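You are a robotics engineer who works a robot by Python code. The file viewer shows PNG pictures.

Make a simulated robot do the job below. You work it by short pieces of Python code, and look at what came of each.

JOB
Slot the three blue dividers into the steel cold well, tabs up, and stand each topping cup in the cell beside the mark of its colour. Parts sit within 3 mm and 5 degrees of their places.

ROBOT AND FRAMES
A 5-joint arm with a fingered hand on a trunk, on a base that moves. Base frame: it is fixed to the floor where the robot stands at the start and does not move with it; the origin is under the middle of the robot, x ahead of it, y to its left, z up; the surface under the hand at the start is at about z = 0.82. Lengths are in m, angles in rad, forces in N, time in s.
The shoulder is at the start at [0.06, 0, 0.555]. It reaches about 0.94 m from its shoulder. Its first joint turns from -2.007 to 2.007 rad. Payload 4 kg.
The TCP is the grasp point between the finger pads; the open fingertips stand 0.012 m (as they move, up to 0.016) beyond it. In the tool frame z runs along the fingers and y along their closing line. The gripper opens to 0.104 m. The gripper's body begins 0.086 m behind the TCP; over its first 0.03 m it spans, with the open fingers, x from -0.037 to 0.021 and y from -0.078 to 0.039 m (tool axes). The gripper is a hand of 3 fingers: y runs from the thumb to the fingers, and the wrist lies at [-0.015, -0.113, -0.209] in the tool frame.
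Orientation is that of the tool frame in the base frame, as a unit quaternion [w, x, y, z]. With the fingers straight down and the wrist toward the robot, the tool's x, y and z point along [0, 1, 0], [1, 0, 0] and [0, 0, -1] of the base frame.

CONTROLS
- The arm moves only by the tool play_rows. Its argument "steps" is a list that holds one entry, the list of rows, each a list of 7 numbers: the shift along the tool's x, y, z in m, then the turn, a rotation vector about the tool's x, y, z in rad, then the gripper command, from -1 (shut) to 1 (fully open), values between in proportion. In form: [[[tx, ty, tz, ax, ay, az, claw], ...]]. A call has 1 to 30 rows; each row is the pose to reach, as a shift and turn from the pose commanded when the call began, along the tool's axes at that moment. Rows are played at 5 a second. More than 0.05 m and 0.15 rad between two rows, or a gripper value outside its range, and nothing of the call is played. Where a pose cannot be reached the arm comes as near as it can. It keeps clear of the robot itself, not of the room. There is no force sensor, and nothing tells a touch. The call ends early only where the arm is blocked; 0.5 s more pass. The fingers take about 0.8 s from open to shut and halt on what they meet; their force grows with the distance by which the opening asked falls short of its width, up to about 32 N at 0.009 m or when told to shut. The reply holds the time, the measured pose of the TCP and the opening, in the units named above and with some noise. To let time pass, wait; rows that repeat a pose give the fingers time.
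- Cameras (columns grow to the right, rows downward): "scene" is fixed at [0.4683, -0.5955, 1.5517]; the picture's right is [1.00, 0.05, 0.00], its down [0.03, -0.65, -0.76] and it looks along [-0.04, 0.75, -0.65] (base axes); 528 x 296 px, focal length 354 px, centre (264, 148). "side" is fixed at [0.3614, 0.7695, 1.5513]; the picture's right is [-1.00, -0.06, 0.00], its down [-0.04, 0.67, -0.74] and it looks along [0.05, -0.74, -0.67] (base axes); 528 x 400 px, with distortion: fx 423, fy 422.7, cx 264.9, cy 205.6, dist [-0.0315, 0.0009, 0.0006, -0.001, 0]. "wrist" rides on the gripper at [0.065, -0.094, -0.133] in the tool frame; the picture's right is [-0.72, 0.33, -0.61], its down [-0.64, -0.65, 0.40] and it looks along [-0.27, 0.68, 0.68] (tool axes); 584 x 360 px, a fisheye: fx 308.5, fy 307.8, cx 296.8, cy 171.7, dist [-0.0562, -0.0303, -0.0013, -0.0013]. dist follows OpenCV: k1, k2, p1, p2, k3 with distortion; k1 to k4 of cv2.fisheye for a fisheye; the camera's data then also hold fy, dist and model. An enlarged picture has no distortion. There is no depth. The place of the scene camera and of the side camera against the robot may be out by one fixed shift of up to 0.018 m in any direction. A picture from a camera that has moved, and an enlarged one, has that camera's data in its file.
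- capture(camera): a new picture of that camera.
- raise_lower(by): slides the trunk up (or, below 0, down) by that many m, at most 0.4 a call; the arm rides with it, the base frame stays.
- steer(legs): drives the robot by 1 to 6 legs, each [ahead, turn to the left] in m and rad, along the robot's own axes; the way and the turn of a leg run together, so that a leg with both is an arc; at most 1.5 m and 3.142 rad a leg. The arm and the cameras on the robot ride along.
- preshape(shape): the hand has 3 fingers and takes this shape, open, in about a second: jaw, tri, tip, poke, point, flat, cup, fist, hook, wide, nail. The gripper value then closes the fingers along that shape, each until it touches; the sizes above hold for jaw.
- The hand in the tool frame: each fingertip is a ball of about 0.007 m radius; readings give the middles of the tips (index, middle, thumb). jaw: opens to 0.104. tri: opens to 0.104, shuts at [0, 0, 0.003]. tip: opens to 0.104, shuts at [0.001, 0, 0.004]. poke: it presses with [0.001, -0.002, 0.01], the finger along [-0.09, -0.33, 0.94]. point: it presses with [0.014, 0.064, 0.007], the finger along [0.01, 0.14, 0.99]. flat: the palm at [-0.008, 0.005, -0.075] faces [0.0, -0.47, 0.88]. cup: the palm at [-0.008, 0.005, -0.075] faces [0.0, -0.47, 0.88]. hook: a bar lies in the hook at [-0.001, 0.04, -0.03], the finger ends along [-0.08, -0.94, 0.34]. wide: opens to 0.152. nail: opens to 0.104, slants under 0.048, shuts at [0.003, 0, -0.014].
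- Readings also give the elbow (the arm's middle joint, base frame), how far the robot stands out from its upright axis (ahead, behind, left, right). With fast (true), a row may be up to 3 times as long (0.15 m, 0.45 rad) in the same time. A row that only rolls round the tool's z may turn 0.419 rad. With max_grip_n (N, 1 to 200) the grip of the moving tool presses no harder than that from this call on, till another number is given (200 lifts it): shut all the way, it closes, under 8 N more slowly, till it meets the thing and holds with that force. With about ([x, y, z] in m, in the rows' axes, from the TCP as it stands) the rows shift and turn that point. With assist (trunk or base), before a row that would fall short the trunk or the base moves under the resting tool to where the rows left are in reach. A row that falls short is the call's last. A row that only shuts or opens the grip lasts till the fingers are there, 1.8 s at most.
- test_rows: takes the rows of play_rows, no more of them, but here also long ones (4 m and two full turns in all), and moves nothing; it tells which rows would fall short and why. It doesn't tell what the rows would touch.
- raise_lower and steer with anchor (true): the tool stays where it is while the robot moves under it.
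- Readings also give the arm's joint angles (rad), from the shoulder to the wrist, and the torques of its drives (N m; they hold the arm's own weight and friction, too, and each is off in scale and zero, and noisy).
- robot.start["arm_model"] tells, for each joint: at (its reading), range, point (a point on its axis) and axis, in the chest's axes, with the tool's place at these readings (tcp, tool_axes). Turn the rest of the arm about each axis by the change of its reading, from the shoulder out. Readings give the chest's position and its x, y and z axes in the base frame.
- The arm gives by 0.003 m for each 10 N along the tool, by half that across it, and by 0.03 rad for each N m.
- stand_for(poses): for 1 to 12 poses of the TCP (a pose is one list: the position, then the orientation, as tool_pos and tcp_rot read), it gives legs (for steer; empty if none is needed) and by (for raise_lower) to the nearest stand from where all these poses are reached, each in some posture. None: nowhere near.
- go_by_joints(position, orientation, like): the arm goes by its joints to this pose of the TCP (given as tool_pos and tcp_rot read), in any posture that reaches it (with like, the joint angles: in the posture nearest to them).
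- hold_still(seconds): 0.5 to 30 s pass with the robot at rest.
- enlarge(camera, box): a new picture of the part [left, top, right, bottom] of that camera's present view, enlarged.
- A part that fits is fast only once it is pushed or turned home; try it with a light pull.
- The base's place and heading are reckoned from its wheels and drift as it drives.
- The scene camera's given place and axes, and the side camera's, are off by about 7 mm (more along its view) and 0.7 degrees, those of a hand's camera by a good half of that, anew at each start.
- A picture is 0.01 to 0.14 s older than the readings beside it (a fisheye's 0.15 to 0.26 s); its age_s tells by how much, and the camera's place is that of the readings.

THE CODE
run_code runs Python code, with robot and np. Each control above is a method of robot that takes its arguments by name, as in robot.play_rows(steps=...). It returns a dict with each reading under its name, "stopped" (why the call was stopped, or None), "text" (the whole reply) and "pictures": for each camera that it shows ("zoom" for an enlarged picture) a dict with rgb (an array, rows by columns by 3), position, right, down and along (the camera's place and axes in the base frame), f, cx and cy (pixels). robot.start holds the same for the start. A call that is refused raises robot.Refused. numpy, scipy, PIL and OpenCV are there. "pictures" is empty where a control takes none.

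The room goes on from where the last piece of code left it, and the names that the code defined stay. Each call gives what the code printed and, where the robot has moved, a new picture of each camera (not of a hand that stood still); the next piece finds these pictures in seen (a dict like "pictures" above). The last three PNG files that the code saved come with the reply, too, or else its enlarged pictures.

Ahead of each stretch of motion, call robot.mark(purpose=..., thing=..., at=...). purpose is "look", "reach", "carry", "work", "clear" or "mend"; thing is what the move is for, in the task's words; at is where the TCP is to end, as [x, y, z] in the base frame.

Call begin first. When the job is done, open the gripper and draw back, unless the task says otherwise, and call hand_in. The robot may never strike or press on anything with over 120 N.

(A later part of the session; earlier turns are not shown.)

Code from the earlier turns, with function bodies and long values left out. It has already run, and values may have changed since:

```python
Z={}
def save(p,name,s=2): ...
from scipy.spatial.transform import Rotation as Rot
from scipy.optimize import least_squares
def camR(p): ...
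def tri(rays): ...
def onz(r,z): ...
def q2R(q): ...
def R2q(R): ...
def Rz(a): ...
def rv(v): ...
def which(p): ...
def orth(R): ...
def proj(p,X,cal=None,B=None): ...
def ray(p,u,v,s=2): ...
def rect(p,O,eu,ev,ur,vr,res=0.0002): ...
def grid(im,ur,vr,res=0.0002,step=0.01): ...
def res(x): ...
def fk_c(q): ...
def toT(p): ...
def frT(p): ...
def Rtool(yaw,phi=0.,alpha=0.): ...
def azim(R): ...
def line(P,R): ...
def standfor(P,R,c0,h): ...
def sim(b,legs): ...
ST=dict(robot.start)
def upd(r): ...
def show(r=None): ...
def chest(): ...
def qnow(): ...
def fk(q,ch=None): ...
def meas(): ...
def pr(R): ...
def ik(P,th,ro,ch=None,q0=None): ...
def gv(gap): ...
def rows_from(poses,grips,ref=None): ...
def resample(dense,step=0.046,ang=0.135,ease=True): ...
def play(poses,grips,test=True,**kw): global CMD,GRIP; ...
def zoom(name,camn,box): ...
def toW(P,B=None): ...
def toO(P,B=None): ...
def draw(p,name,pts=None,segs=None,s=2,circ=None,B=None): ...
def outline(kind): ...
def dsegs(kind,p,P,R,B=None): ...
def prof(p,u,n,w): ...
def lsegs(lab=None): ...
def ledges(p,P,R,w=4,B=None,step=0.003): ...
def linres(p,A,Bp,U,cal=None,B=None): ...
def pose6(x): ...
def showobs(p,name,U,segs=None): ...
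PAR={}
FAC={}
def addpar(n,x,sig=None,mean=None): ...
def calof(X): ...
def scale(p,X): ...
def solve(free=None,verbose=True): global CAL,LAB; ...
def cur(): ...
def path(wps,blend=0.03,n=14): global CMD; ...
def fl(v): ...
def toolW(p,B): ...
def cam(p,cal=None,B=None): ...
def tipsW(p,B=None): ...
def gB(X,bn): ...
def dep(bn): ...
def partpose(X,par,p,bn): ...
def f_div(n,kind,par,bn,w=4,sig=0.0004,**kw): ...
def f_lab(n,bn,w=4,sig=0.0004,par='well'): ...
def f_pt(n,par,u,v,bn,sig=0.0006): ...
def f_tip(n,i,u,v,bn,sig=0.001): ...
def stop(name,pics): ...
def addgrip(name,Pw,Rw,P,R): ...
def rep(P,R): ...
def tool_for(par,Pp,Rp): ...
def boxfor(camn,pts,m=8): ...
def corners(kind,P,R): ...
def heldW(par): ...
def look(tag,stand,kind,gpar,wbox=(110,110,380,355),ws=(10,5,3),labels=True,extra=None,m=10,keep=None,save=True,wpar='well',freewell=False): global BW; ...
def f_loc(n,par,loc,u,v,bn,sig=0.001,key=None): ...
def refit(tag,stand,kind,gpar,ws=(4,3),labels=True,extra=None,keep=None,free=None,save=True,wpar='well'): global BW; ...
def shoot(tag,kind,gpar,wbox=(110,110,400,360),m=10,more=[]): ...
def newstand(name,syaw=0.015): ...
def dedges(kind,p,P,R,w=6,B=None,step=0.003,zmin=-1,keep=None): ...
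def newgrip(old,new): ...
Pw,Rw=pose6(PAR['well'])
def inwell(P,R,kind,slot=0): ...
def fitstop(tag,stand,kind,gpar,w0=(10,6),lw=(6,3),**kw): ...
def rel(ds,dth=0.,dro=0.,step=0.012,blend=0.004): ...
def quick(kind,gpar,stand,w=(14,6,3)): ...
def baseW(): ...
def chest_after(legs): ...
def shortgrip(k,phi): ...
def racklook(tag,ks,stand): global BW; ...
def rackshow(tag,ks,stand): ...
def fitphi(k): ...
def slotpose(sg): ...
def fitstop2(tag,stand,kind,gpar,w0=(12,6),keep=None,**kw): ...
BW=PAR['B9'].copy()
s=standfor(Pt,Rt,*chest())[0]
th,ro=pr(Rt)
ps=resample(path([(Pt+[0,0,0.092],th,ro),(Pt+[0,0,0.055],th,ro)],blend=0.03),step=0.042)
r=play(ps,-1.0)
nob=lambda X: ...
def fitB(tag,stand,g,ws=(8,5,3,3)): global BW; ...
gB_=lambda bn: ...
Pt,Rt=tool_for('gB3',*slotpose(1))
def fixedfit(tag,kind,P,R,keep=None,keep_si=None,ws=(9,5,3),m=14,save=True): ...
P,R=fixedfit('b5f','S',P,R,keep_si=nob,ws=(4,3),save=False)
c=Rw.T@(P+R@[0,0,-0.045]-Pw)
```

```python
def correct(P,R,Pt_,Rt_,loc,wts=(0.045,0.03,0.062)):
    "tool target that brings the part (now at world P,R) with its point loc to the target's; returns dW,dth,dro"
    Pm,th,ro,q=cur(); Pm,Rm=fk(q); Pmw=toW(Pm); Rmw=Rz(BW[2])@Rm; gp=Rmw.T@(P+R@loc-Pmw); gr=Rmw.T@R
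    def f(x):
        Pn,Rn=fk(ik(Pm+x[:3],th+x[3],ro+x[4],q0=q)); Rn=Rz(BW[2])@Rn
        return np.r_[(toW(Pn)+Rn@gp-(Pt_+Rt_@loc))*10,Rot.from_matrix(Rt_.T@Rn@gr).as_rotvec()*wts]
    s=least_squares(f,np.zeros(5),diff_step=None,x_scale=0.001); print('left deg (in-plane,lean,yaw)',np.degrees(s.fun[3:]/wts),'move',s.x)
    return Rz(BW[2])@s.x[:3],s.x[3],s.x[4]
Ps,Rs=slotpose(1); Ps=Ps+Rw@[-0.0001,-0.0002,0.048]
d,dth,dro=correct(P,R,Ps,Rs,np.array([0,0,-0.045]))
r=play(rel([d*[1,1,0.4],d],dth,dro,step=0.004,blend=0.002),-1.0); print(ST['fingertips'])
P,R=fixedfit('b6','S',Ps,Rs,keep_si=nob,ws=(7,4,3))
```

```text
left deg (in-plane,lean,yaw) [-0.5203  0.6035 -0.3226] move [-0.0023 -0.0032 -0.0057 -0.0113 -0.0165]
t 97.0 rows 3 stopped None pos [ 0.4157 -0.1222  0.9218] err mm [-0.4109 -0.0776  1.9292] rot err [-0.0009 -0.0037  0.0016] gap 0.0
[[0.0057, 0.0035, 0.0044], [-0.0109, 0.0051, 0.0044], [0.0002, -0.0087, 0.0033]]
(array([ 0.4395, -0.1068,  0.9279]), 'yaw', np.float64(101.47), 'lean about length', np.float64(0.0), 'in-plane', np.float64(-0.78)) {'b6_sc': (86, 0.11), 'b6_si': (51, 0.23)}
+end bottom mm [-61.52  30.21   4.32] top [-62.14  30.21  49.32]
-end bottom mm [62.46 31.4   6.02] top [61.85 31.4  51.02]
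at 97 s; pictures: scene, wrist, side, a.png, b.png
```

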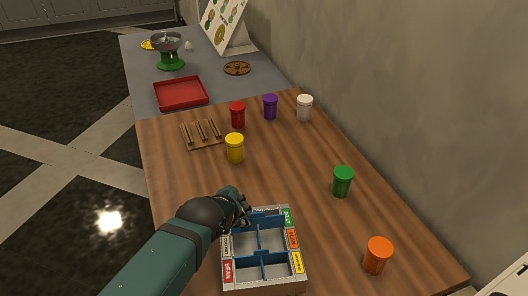

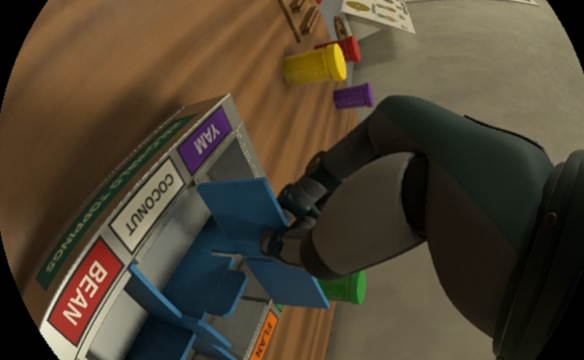

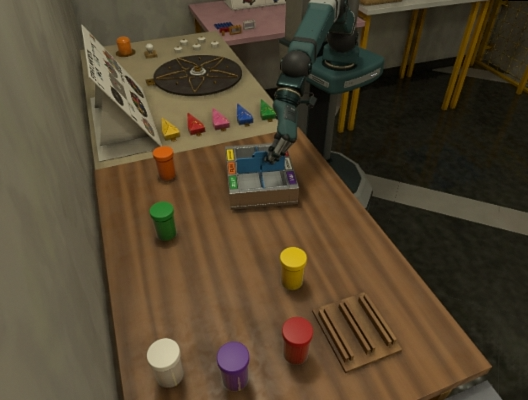

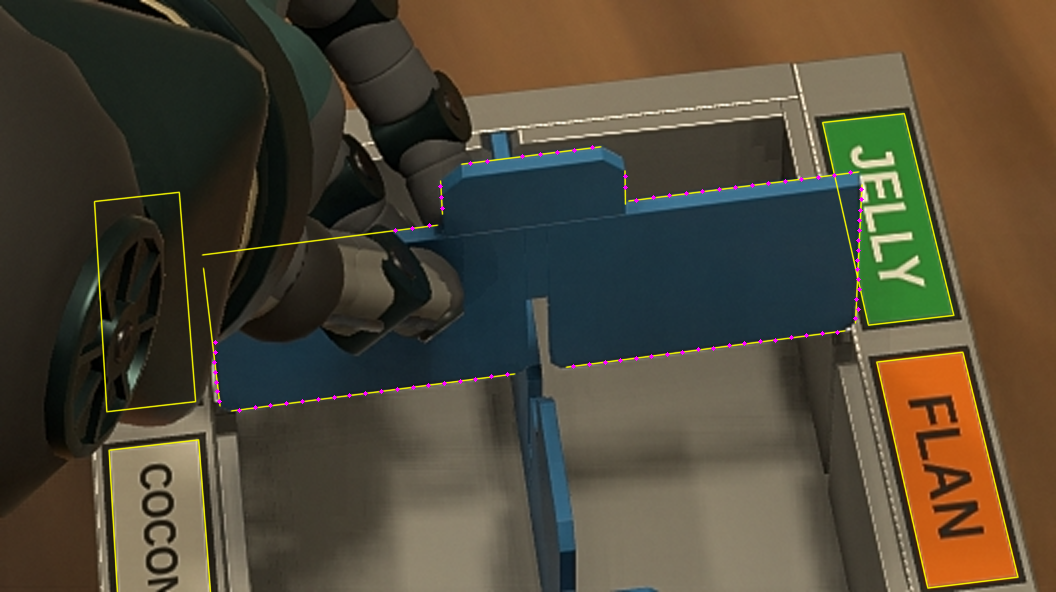

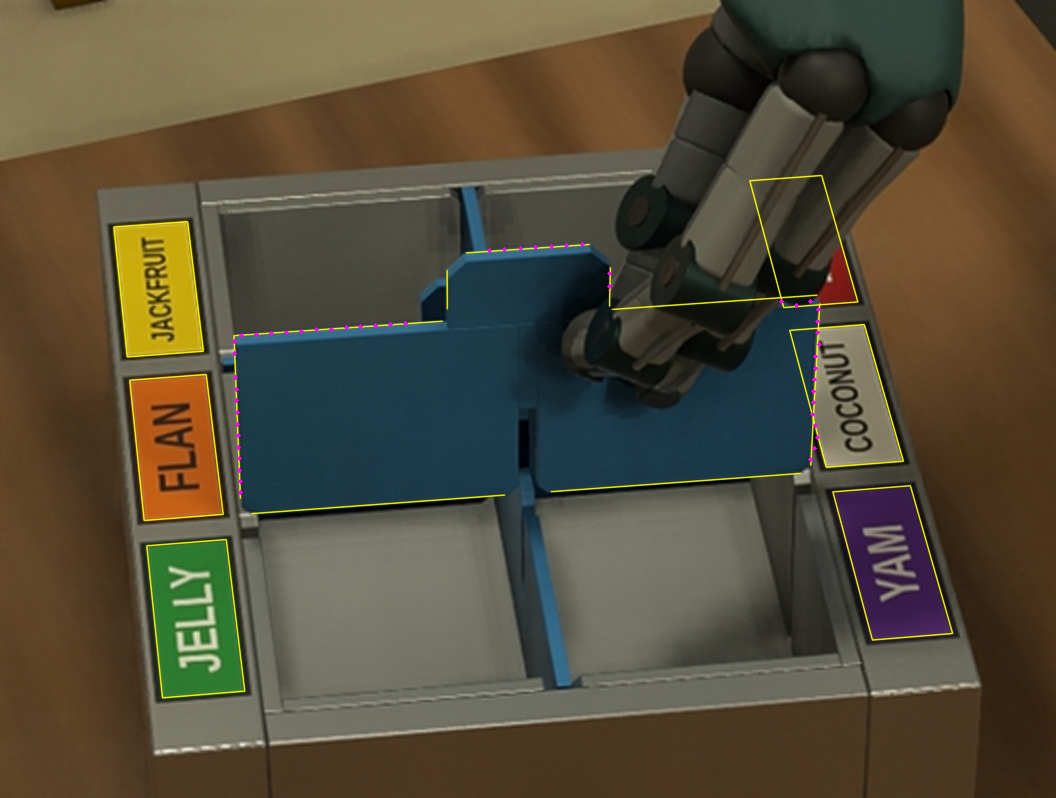

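```python
Ps,Rs=slotpose(1); Ps=Ps+Rw@[-0.0001,-0.0003,0.0475]
d,dth,dro=correct(P,R,Ps,Rs,np.array([0,0,-0.045]))
robot.mark(purpose='work',thing='second short blue divider',at=fl(meas()[0]+[0,0,-0.05]))
r=play(rel([d,d+[0,0,-0.030]],dth,dro,step=0.005,blend=0.001),-1.0); print(ST['fingertips'],r['joint torques'])
P,R=fixedfit('b7','S',Ps+[0,0,-0.03],Rs,keep=lambda X:X[2]>-0.015,ws=(7,4,3))
```

```text
left deg (in-plane,lean,yaw) [-0.0617  0.0711 -0.0376] move [ 0.0001 -0.0008 -0.0024  0.0068  0.0141]
t 99.0 rows 8 stopped None pos [ 0.4173 -0.1234  0.8976] err mm [ 1.513  -0.4005  8.165 ] rot err [ 0.0072  0.0014 -0.0048] gap 0.0
[[0.0057, 0.0035, 0.0044], [-0.0109, 0.0051, 0.0044], [-0.0011, -0.0086, 0.0015]] [-0.01, -13.88, -0.58, -2.33, 0.05, 1.09, 0.12]
(array([ 0.4408, -0.1009,  0.9019]), 'yaw', np.float64(94.44), 'lean about length', np.float64(-0.09), 'in-plane', np.float64(0.54)) {'b7_sc': (15, 0.18), 'b7_si': (10, 1.46)}
+end bottom mm [-59.8   43.44 -20.15] top [-59.39  43.32  24.84]
-end bottom mm [ 63.4   29.45 -21.33] top [63.82 29.33 23.67]
at 99 s; pictures: scene, wrist, side, a.png, b.png
```

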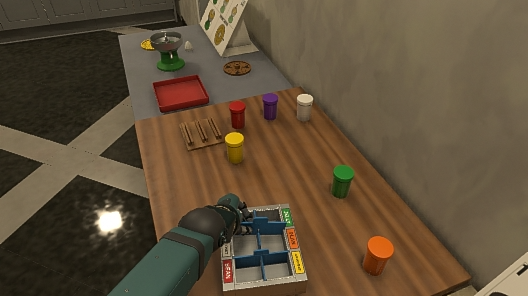

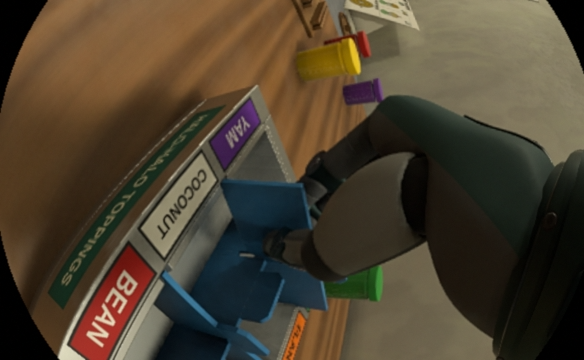

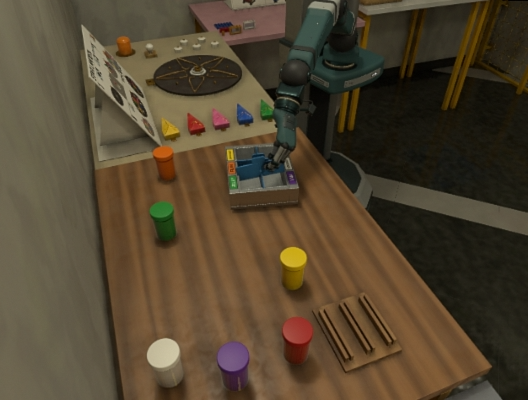

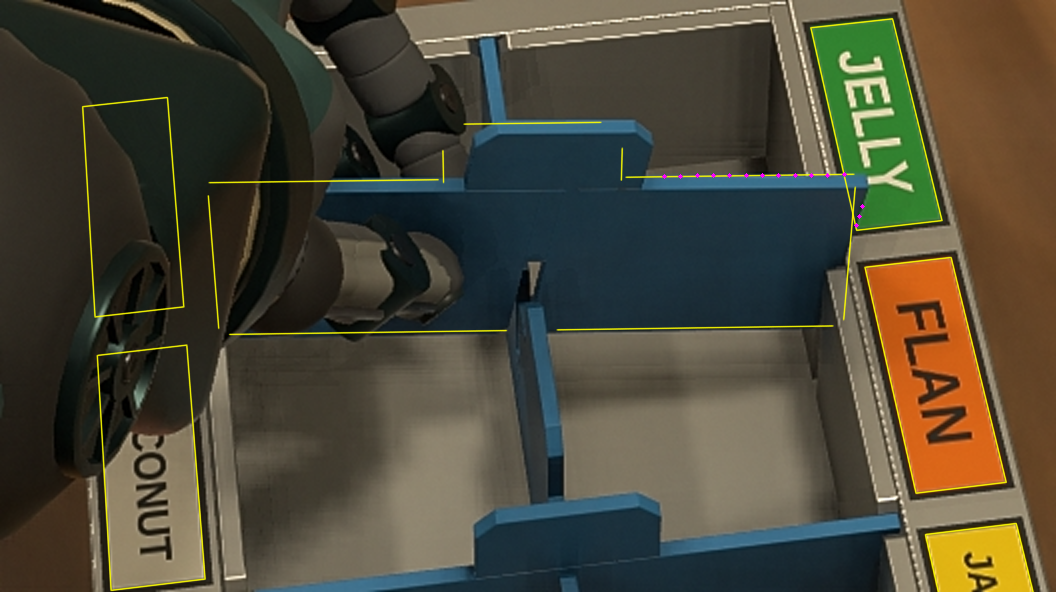

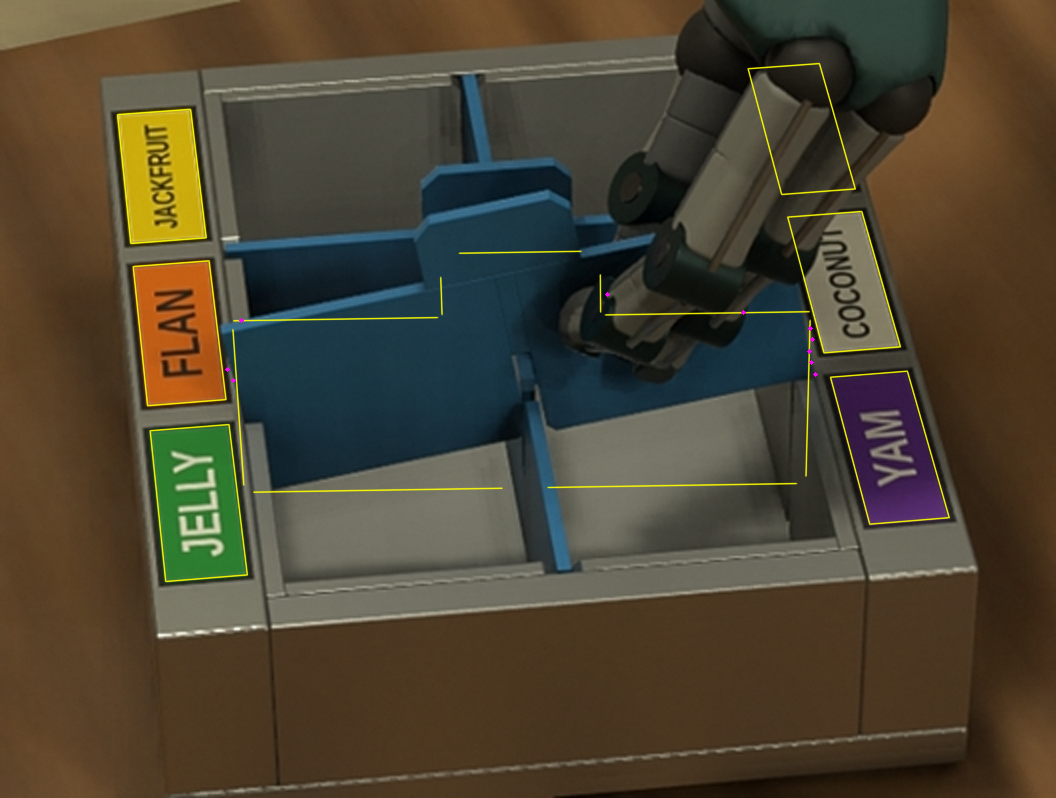

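```python
for k in [k for k in FAC if k[0] in('b7_sc','b7_si')]: FAC.pop(k)
zoom('b7_w','wrist',(170,130,300,240)); save(Z['b7_w'],'c.png')
addpar('pb7',np.r_[Ps+[0,0,-0.012],PAR['well'][3]+np.pi/2,0.15,0],[.02]*3+[.1,.3,.05])
for n,loc,u,v in [('b7_sc',[0,-0.062,0],866,180),('b7_si',[0,-0.062,0],222,329),('b7_sc',[0,-0.013,0.017],638,127),('b7_si',[0,-0.013,0.017],428,218),('b7_sc',[0,0.013,0.017],497,128),('b7_si',[0,0.013,0.017],551,195)]: f_loc(n,'pb7',loc,u,v,'B0',key=str(loc))
solve(['pb7'],verbose=False)
for w in (3,3):
    U={n:f_div(n,'S','pb7','B0',w=w) for n in('b7_sc','b7_si')}; solve(['pb7'],verbose=False)
P,R=pose6(PAR['pb7']); print(rep(P,R)); inwell(P,R,'S')
for n,fn in zip(U,'ab'): showobs(Z[n],fn+'.png',U[n],[(P+R@a,P+R@b) for a,b,_ in dsegs('S',Z[n],P,R)])
print('TCP in part',R.T@(toW(meas()[0])-P)*1000)
```

```text
(array([ 0.4451, -0.107 ,  0.9107]), 'yaw', np.float64(100.91), 'lean about length', np.float64(-0.01), 'in-plane', np.float64(9.38))
+end bottom mm [-63.24  29.56  -1.25] top [-55.87  29.56  43.14]
-end bottom mm [ 59.09  29.56 -21.55] top [66.46 29.55 22.84]
TCP in part [  2.2114  25.9734 -17.2055]
at 99 s; pictures: c.png, a.png, b.png
```

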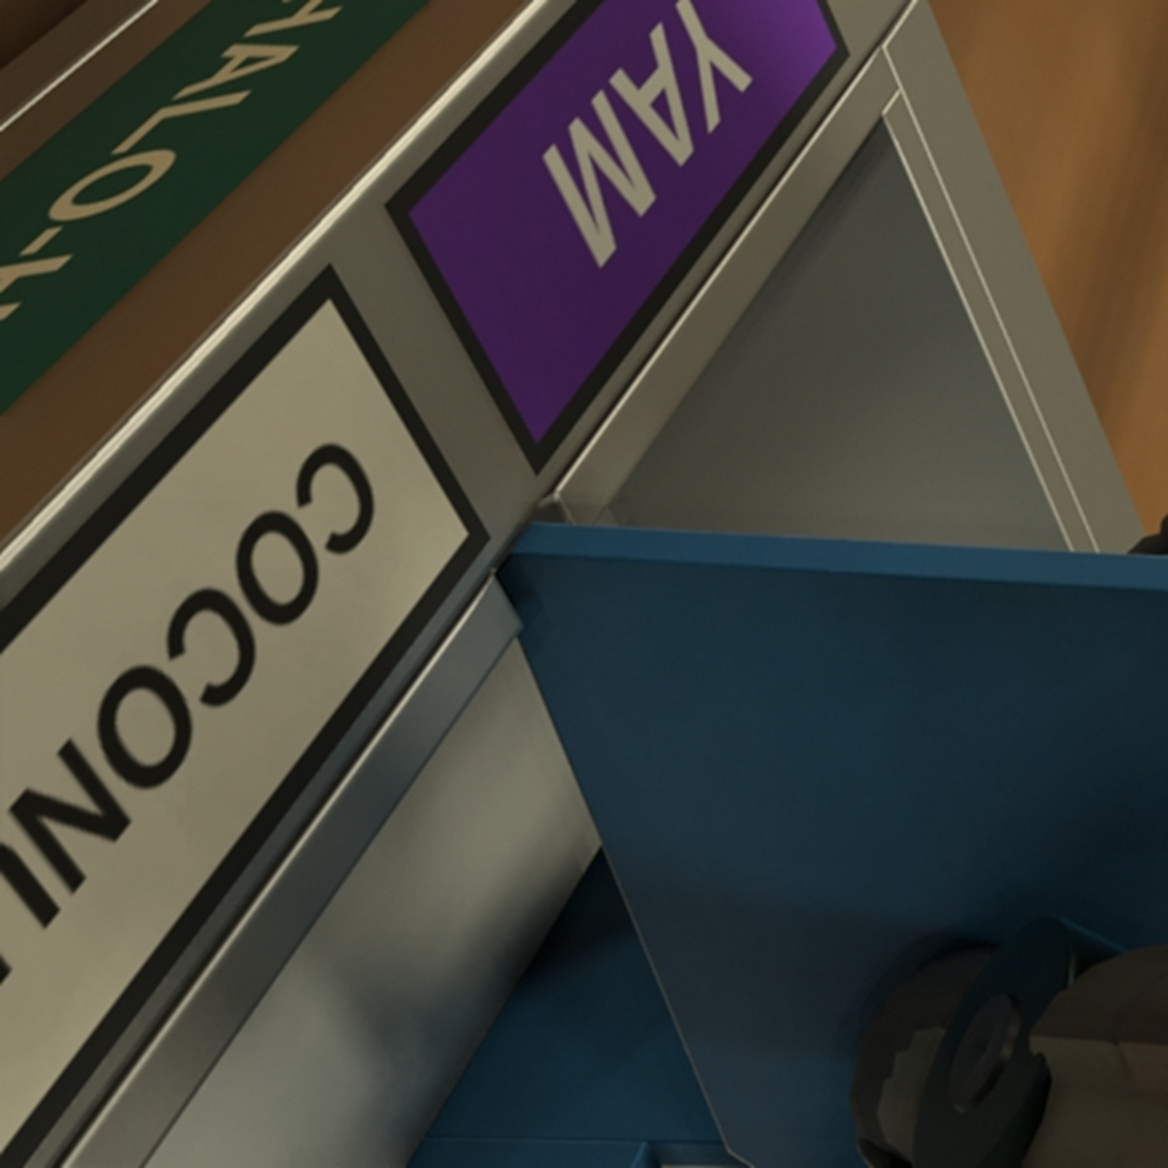

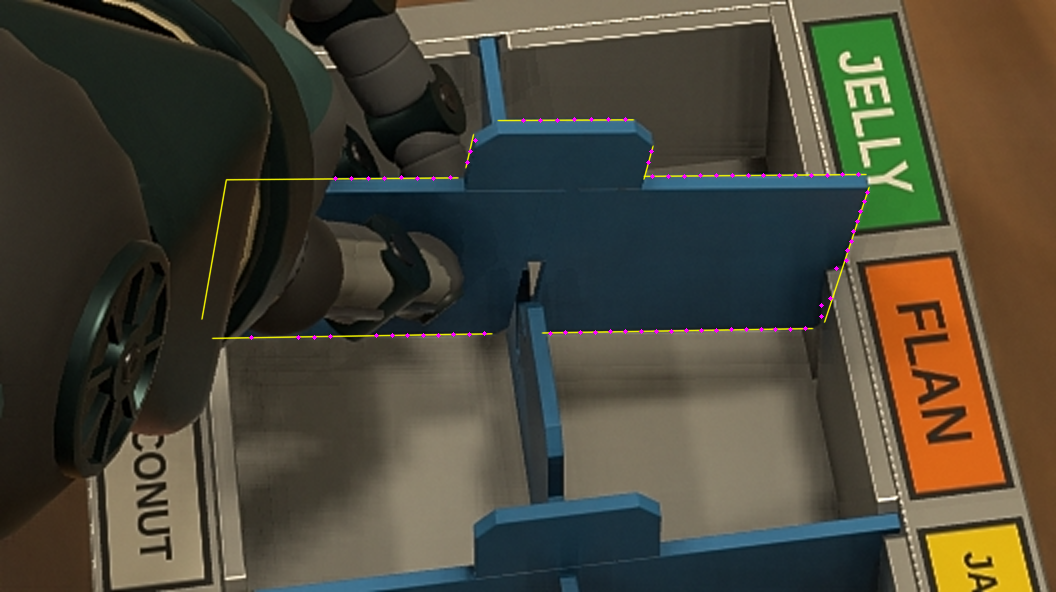

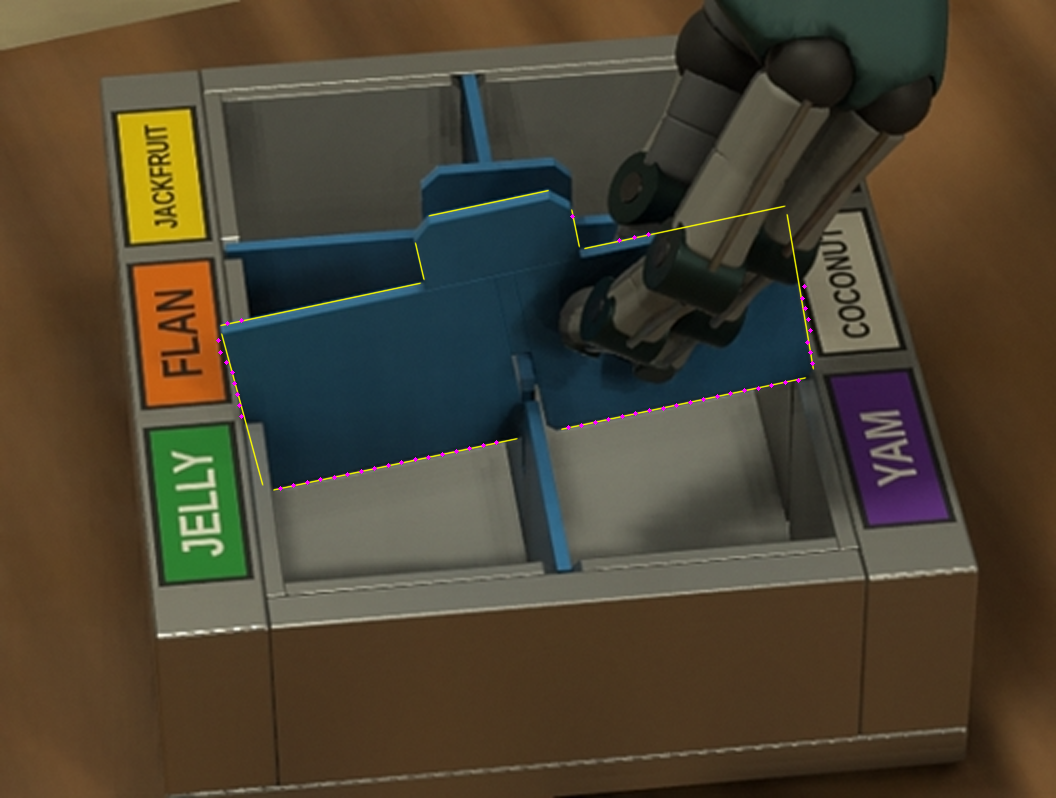

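```python
robot.mark(purpose='mend',thing='second short blue divider',at=fl(meas()[0]+[0,0,0.032]))
r=play(rel([[0,0,0.040]],step=0.008),-1.0); print(ST['fingertips'],r['joint torques'])
for k in [k for k in FAC if k[0] in('b7_sc','b7_si')]: FAC.pop(k)
P,R=fixedfit('b8','S',P+[0,0,0.032],R,keep_si=nob,ws=(14,9,5,3))
```

```text
t 100.6 rows 6 stopped None pos [ 0.4158 -0.1233  0.93  ] err mm [-1.5  0.1 -7.6] rot err [-0.0067  0.0036  0.0006] gap 0.0007
[[0.0057, 0.0035, 0.0044], [-0.0109, 0.0051, 0.0044], [0.0008, -0.009, 0.0018]] [-0.1, -22.81, -0.67, -8.88, 0.03, -0.93, -0.01]
(array([ 0.4444, -0.1078,  0.942 ]), 'yaw', np.float64(99.29), 'lean about length', np.float64(0.67), 'in-plane', np.float64(10.21)) {'b8_sc': (84, 0.15), 'b8_si': (55, 0.19)}
+end bottom mm [-64.56  30.48  31.07] top [-56.53  30.77  75.35]
-end bottom mm [57.39 26.77  8.97] top [65.43 27.06 53.25]
at 101 s; pictures: scene, wrist, side, a.png, b.png
```

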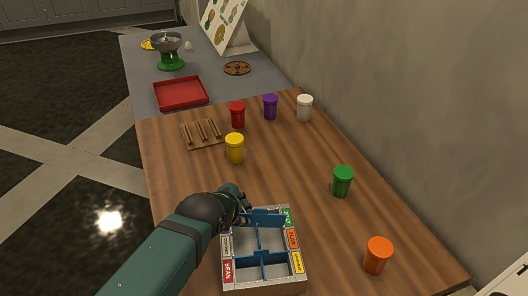

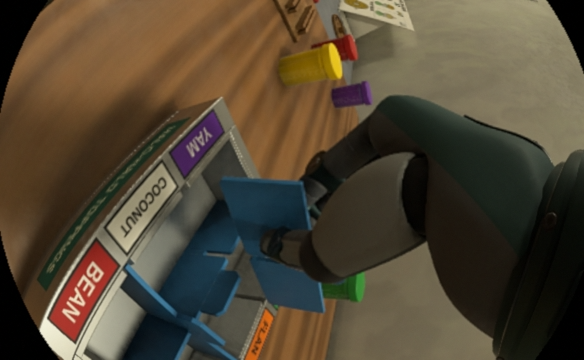

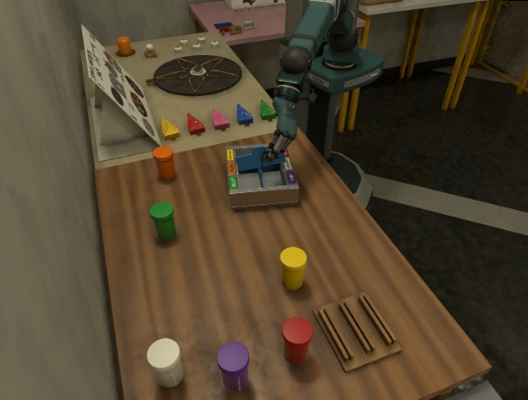

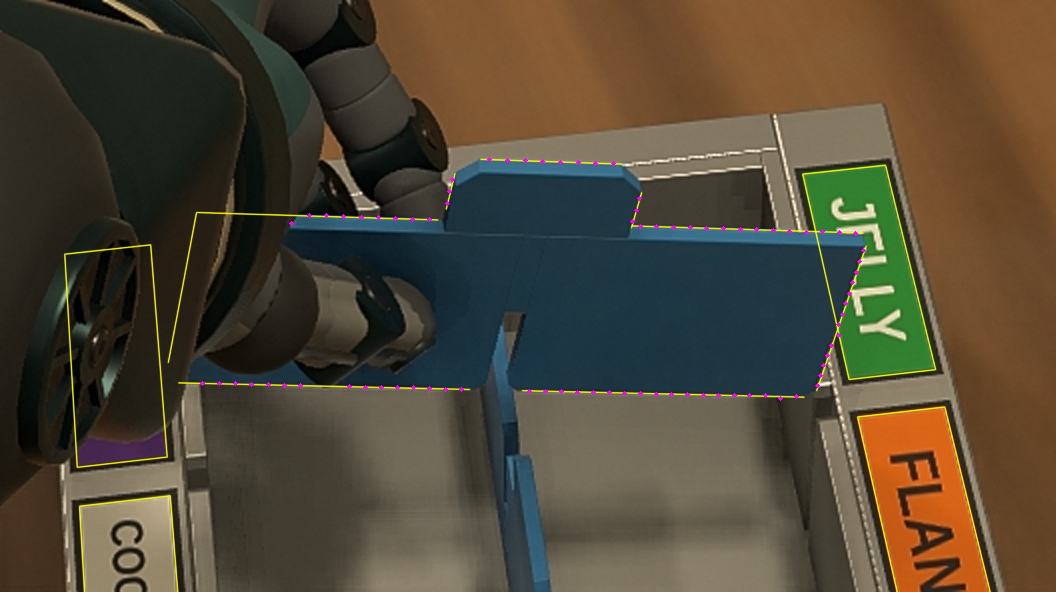

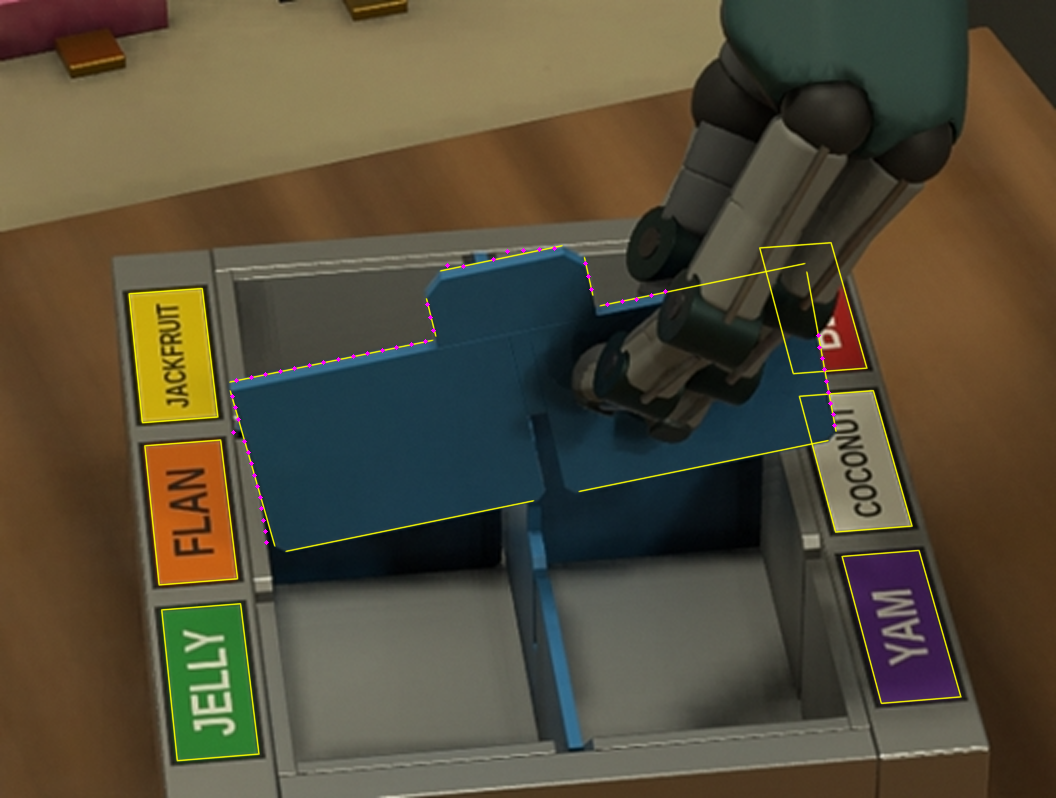

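```python
Pm,Rm=meas(); addgrip('gB4',P,R,Pm,Rm); print(R.T@(toW(Pm)-P)*1000)
Ps,Rs=slotpose(1); Pt,Rt=tool_for('gB4',Ps,Rs); s,rr,j=standfor(Pt,Rt,*chest()); print(s,rr,j,pr(Rt),toT(toW(chest_after([[s,0]])[0])))
robot.mark(purpose='mend',thing='second short blue divider',at=fl(Pt+[0,0,0.05]))
r=upd(robot.steer(legs=[[float(s/1.01),0.0]])); show(r); print(standfor(Pt,Rt,*chest()))
th,ro=pr(Rt)
ps=resample(path([(Pt+[0,0,0.066],th,ro),(Pt+[0,0,0.053],th,ro)],blend=0.012),step=0.025)
r=play(ps,-1.0); print(ST['fingertips'])
P,R=heldW('gB4'); P,R=fixedfit('b9','S',P,R,keep_si=nob,ws=(14,9,5,3),m=16)
```

```text
[  2.5152  26.6013 -16.6051]
0.08781717333480651 0.5715176725247232 -63.30156060067072 (np.float64(2.190914680824317), -0.874543635944738) [-0.1947 -0.8346]
stopped None; t 101.8; tool_pos [0.3586, -0.0577, 0.9291]; tcp_rot [0.241, -0.098, 0.964, 0.062]; finger_gap 0.0007; joint angles [1.016, 0.841, 0.0, 0.948, 0.0, 0.499, -0.682]; robot x, y, heading [0.1508, -0.8499, 2.279]; chest position [0.1512, -0.8481, 0.9541]; stands out [0.523, 0.286, 0.326, 0.7]; 
(np.float64(0.0016108732990372128), np.float64(0.5706924884180171), np.float64(-63.26862073118056))
t 103.3 rows 5 stopped None pos [ 0.4138 -0.1253  0.9121] err mm [ 0.0306 -2.0619 -1.6243] rot err [-0.0032  0.0046 -0.0017] gap 0.0007
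[[0.0057, 0.0035, 0.0044], [-0.0109, 0.0051, 0.0044], [0.0008, -0.009, 0.0018]]
(array([ 0.4402, -0.1096,  0.9299]), 'yaw', np.float64(100.38), 'lean about length', np.float64(0.33), 'in-plane', np.float64(0.56)) {'b9_sc': (82, 0.11), 'b9_si': (52, 0.08)}
+end bottom mm [-62.41  28.2    7.82] top [-61.97  28.46  52.82]
-end bottom mm [61.58 27.03  6.62] top [62.02 27.28 51.62]
at 103 s; pictures: scene, wrist, side, a.png, b.png
```

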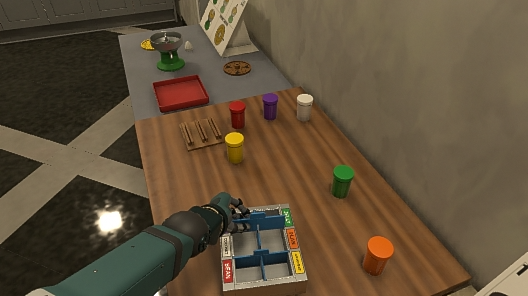

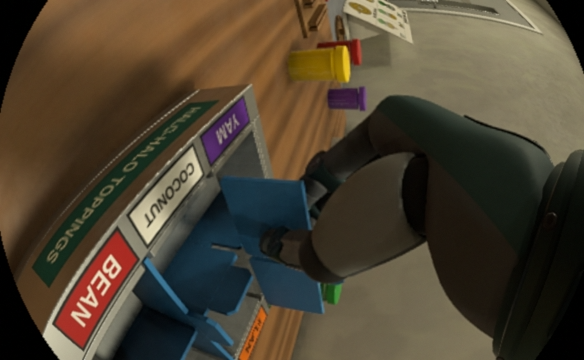

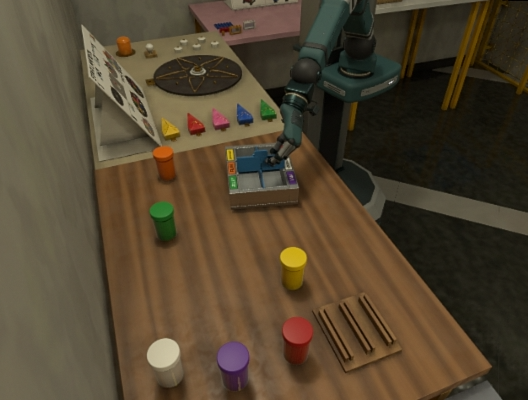

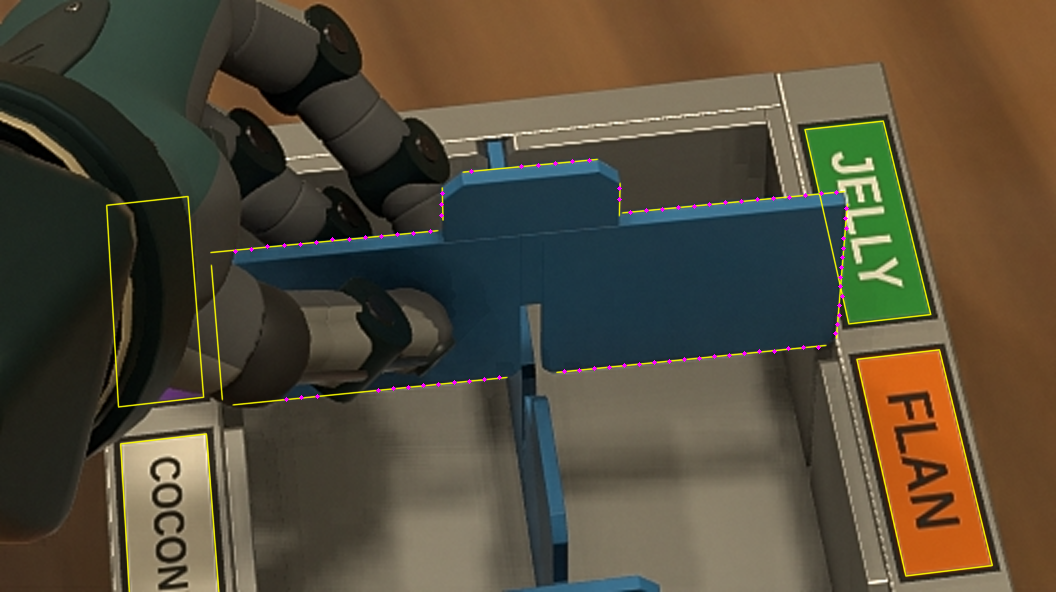

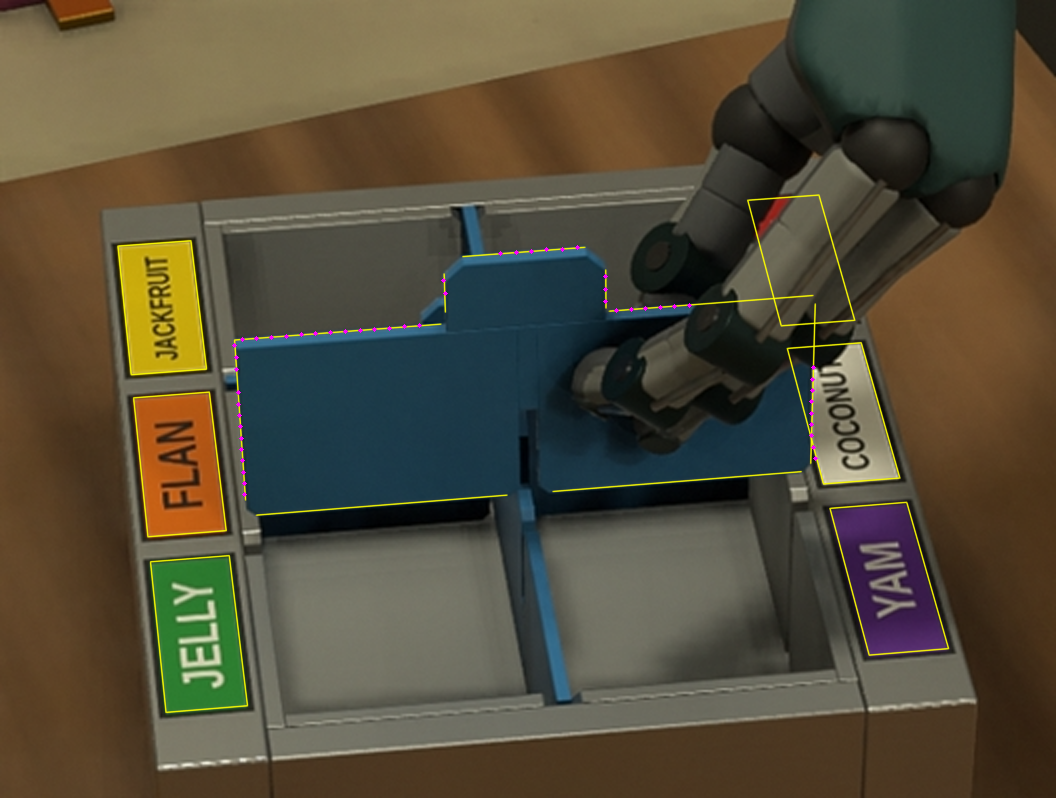

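```python
Pq=Ps+Rw@[0.0001,-0.0001,0.047]
d,dth,dro=correct(P,R,Pq,Rs,np.array([0,0,-0.045]))
robot.mark(purpose='carry',thing='second short blue divider',at=fl(Pt))
r=play(rel([d*[1,1,0.4],d],dth,dro,step=0.003,blend=0.002),-1.0); print(ST['fingertips'])
P,R=fixedfit('b10','S',Pq,Rs,keep_si=nob,ws=(7,4,3))
```

```text
left deg (in-plane,lean,yaw) [-0.1189  0.1682 -0.094 ] move [-0.0002  0.002  -0.0055 -0.0086 -0.0105]
t 104.3 rows 3 stopped None pos [ 0.4134 -0.122   0.9081] err mm [-0.2346  1.2982  1.5274] rot err [ 0.0038  0.0013 -0.0025] gap 0.0007
[[0.0057, 0.0035, 0.0044], [-0.0109, 0.0051, 0.0044], [0.0008, -0.009, 0.0018]]
(array([ 0.4393, -0.1063,  0.9251]), 'yaw', np.float64(100.74), 'lean about length', np.float64(-0.08), 'in-plane', np.float64(-0.04)) {'b10_sc': (83, 0.11), 'b10_si': (48, 0.05)}
+end bottom mm [-62.25  31.54   2.35] top [-62.28  31.48  47.35]
-end bottom mm [61.75 31.16  2.44] top [61.72 31.1  47.44]
at 104 s; pictures: scene, wrist, side, a.png, b.png
```

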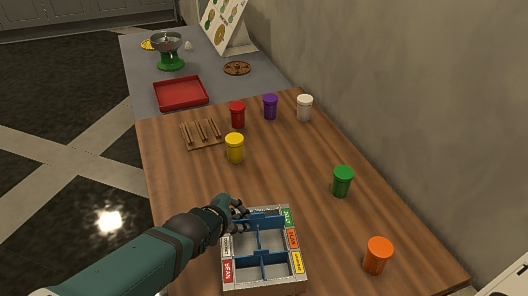

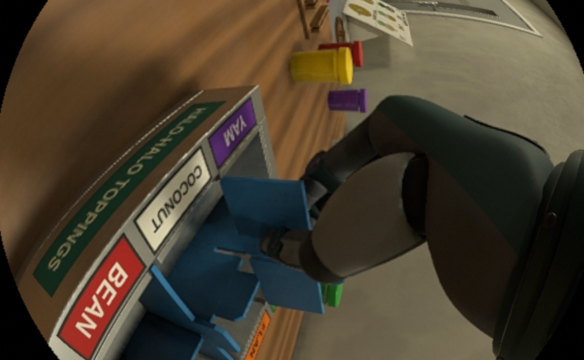

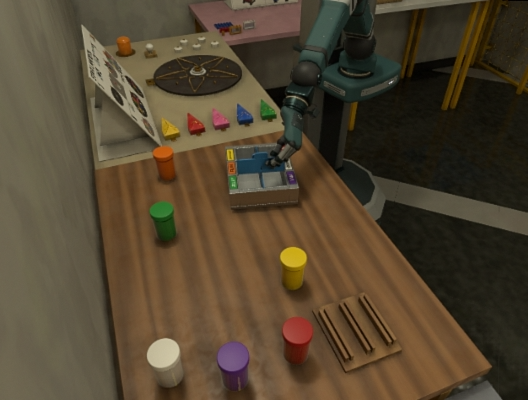

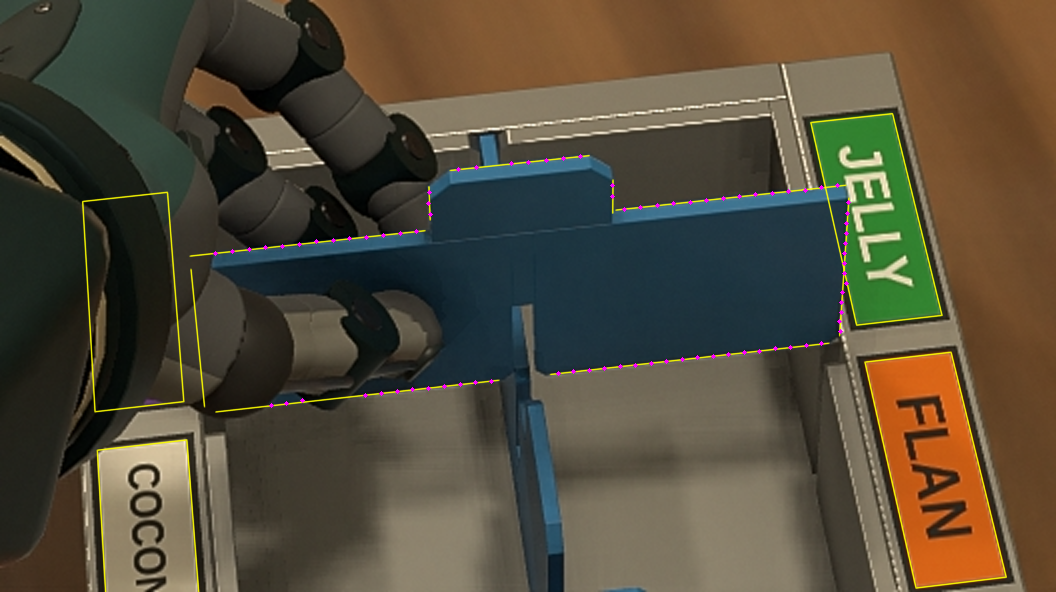

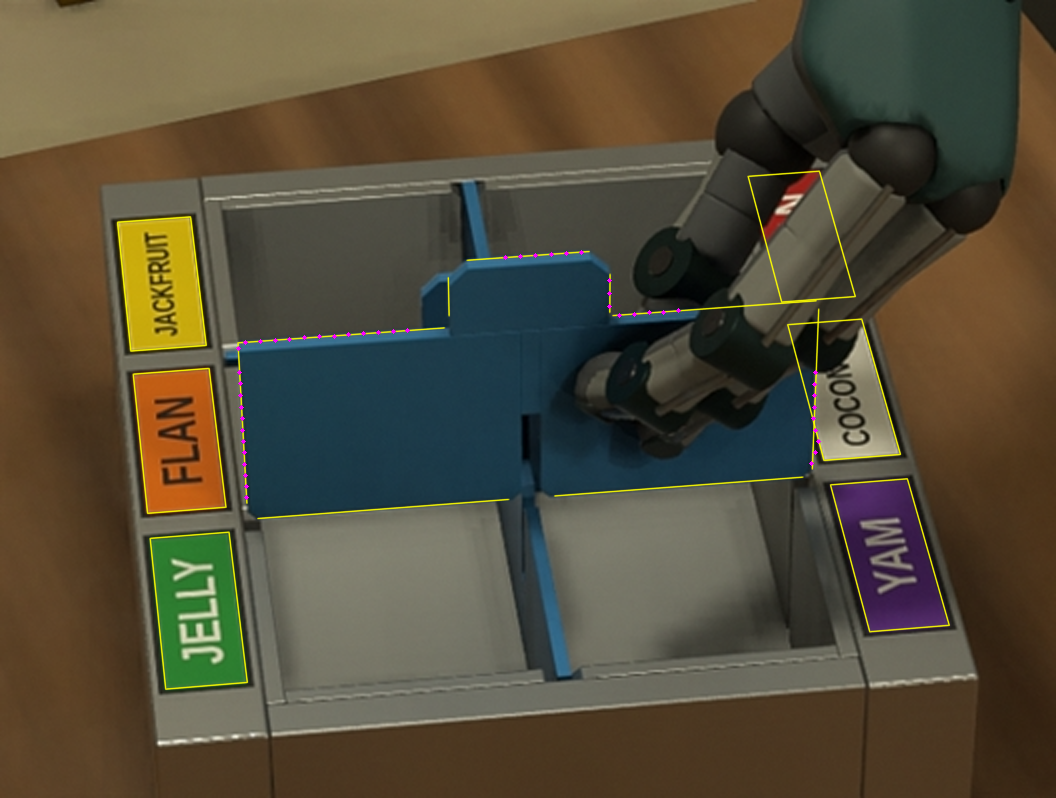

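```python
d=Rw@np.array([0.0003,-0.0014,-0.0036])
r=play(rel([d*[1,1,0.3],d],step=0.002,blend=0.001),-1.0); print(ST['fingertips'])
P,R=fixedfit('b11','S',P+d,R,keep_si=nob,ws=(6,4,3))
```

```text
t 105.1 rows 3 stopped None pos [ 0.4154 -0.1241  0.904 ] err mm [ 1.4721 -0.7691 -0.5   ] rot err [-0.0018 -0.0002 -0.0008] gap 0.0007
[[0.0057, 0.0035, 0.0044], [-0.0109, 0.0051, 0.0044], [0.0008, -0.009, 0.0018]]
(array([ 0.44  , -0.1079,  0.9219]), 'yaw', np.float64(100.63), 'lean about length', np.float64(-0.01), 'in-plane', np.float64(-0.05)) {'b11_sc': (82, 0.13), 'b11_si': (50, 0.17)}
+end bottom mm [-61.8   29.89  -0.87] top [-61.84  29.88  44.13]
-end bottom mm [62.2  29.28 -0.75] top [62.16 29.27 44.25]
at 105 s; pictures: scene, wrist, side, a.png, b.png
```

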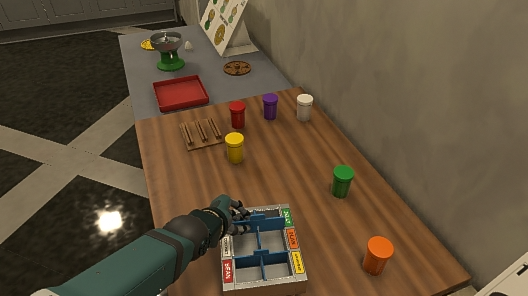

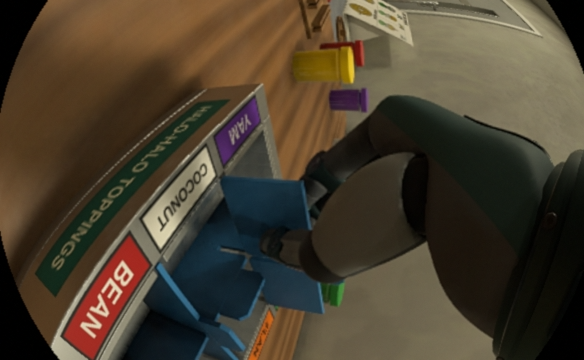

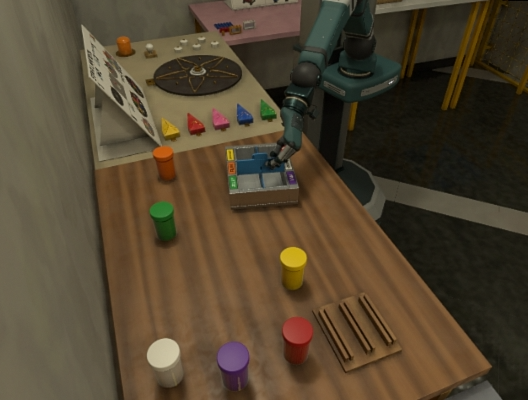

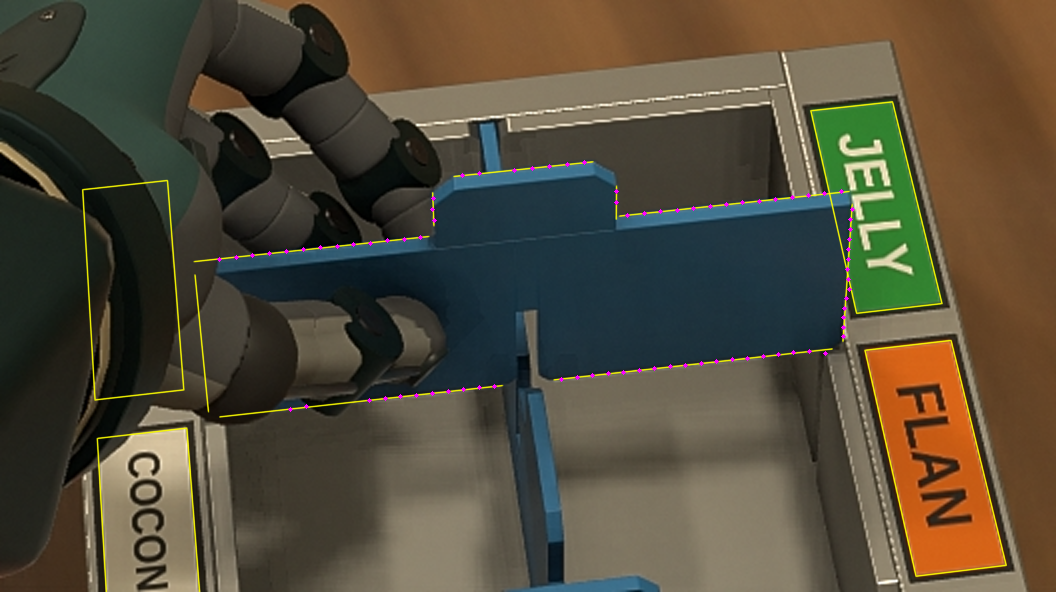

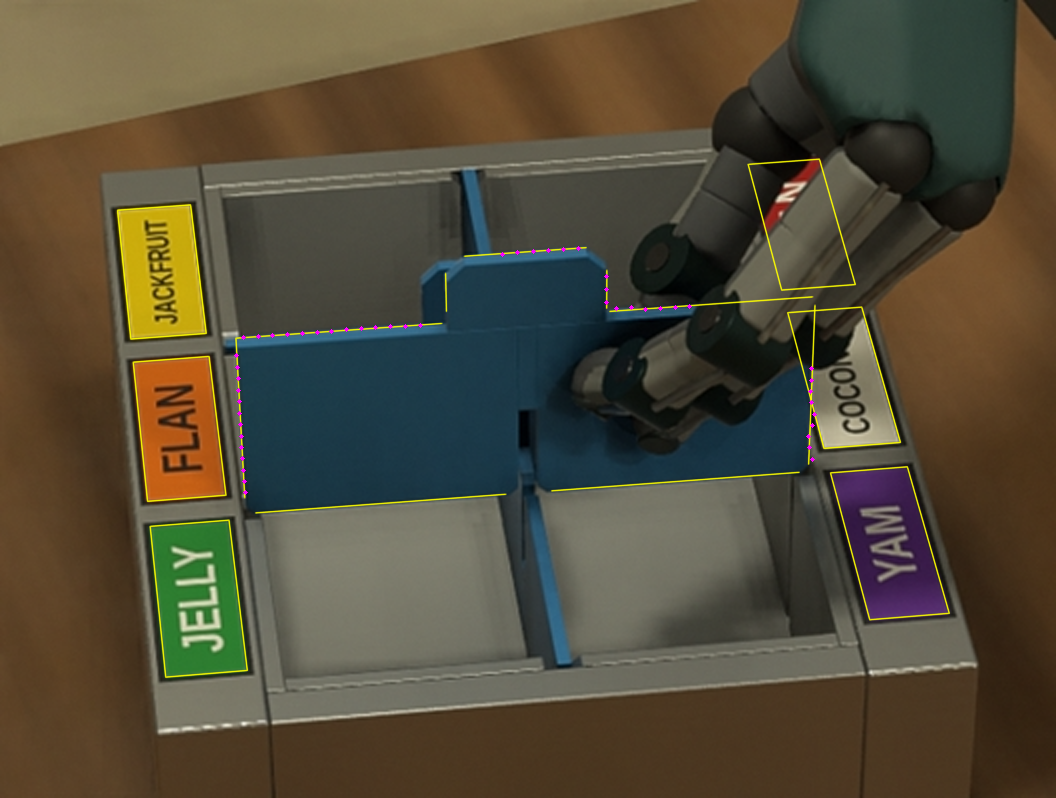

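```python
d=Rw@np.array([0.0,0.0002,-0.007])
robot.mark(purpose='work',thing='second short blue divider',at=fl(meas()[0]+[0,0,-0.04]))
r=play(rel([d],step=0.003),-1.0); print(ST['fingertips'],r['joint torques'])
P,R=fixedfit('b12','S',P+d,R,keep=lambda X:X[2]>-0.035,ws=(7,4,3))
```

```text
t 106.3 rows 4 stopped None pos [ 0.4143 -0.1237  0.8977] err mm [-1.0668  0.2027  0.7   ] rot err [0.0001 0.     0.0006] gap 0.0007
[[0.0057, 0.0035, 0.0044], [-0.0109, 0.0051, 0.0044], [0.0008, -0.009, 0.0018]] [0.09, -20.75, -0.59, -8.81, 0.01, -0.96, -0.02]
(array([ 0.4401, -0.1081,  0.9152]), 'yaw', np.float64(100.88), 'lean about length', np.float64(-0.1), 'in-plane', np.float64(-0.13)) {'b12_sc': (50, 0.06), 'b12_si': (23, 0.15)}
+end bottom mm [-61.73  29.57  -7.67] top [-61.83  29.49  37.33]
-end bottom mm [62.27 29.49 -7.38] top [62.17 29.41 37.62]
at 106 s; pictures: scene, wrist, side, a.png, b.png
```

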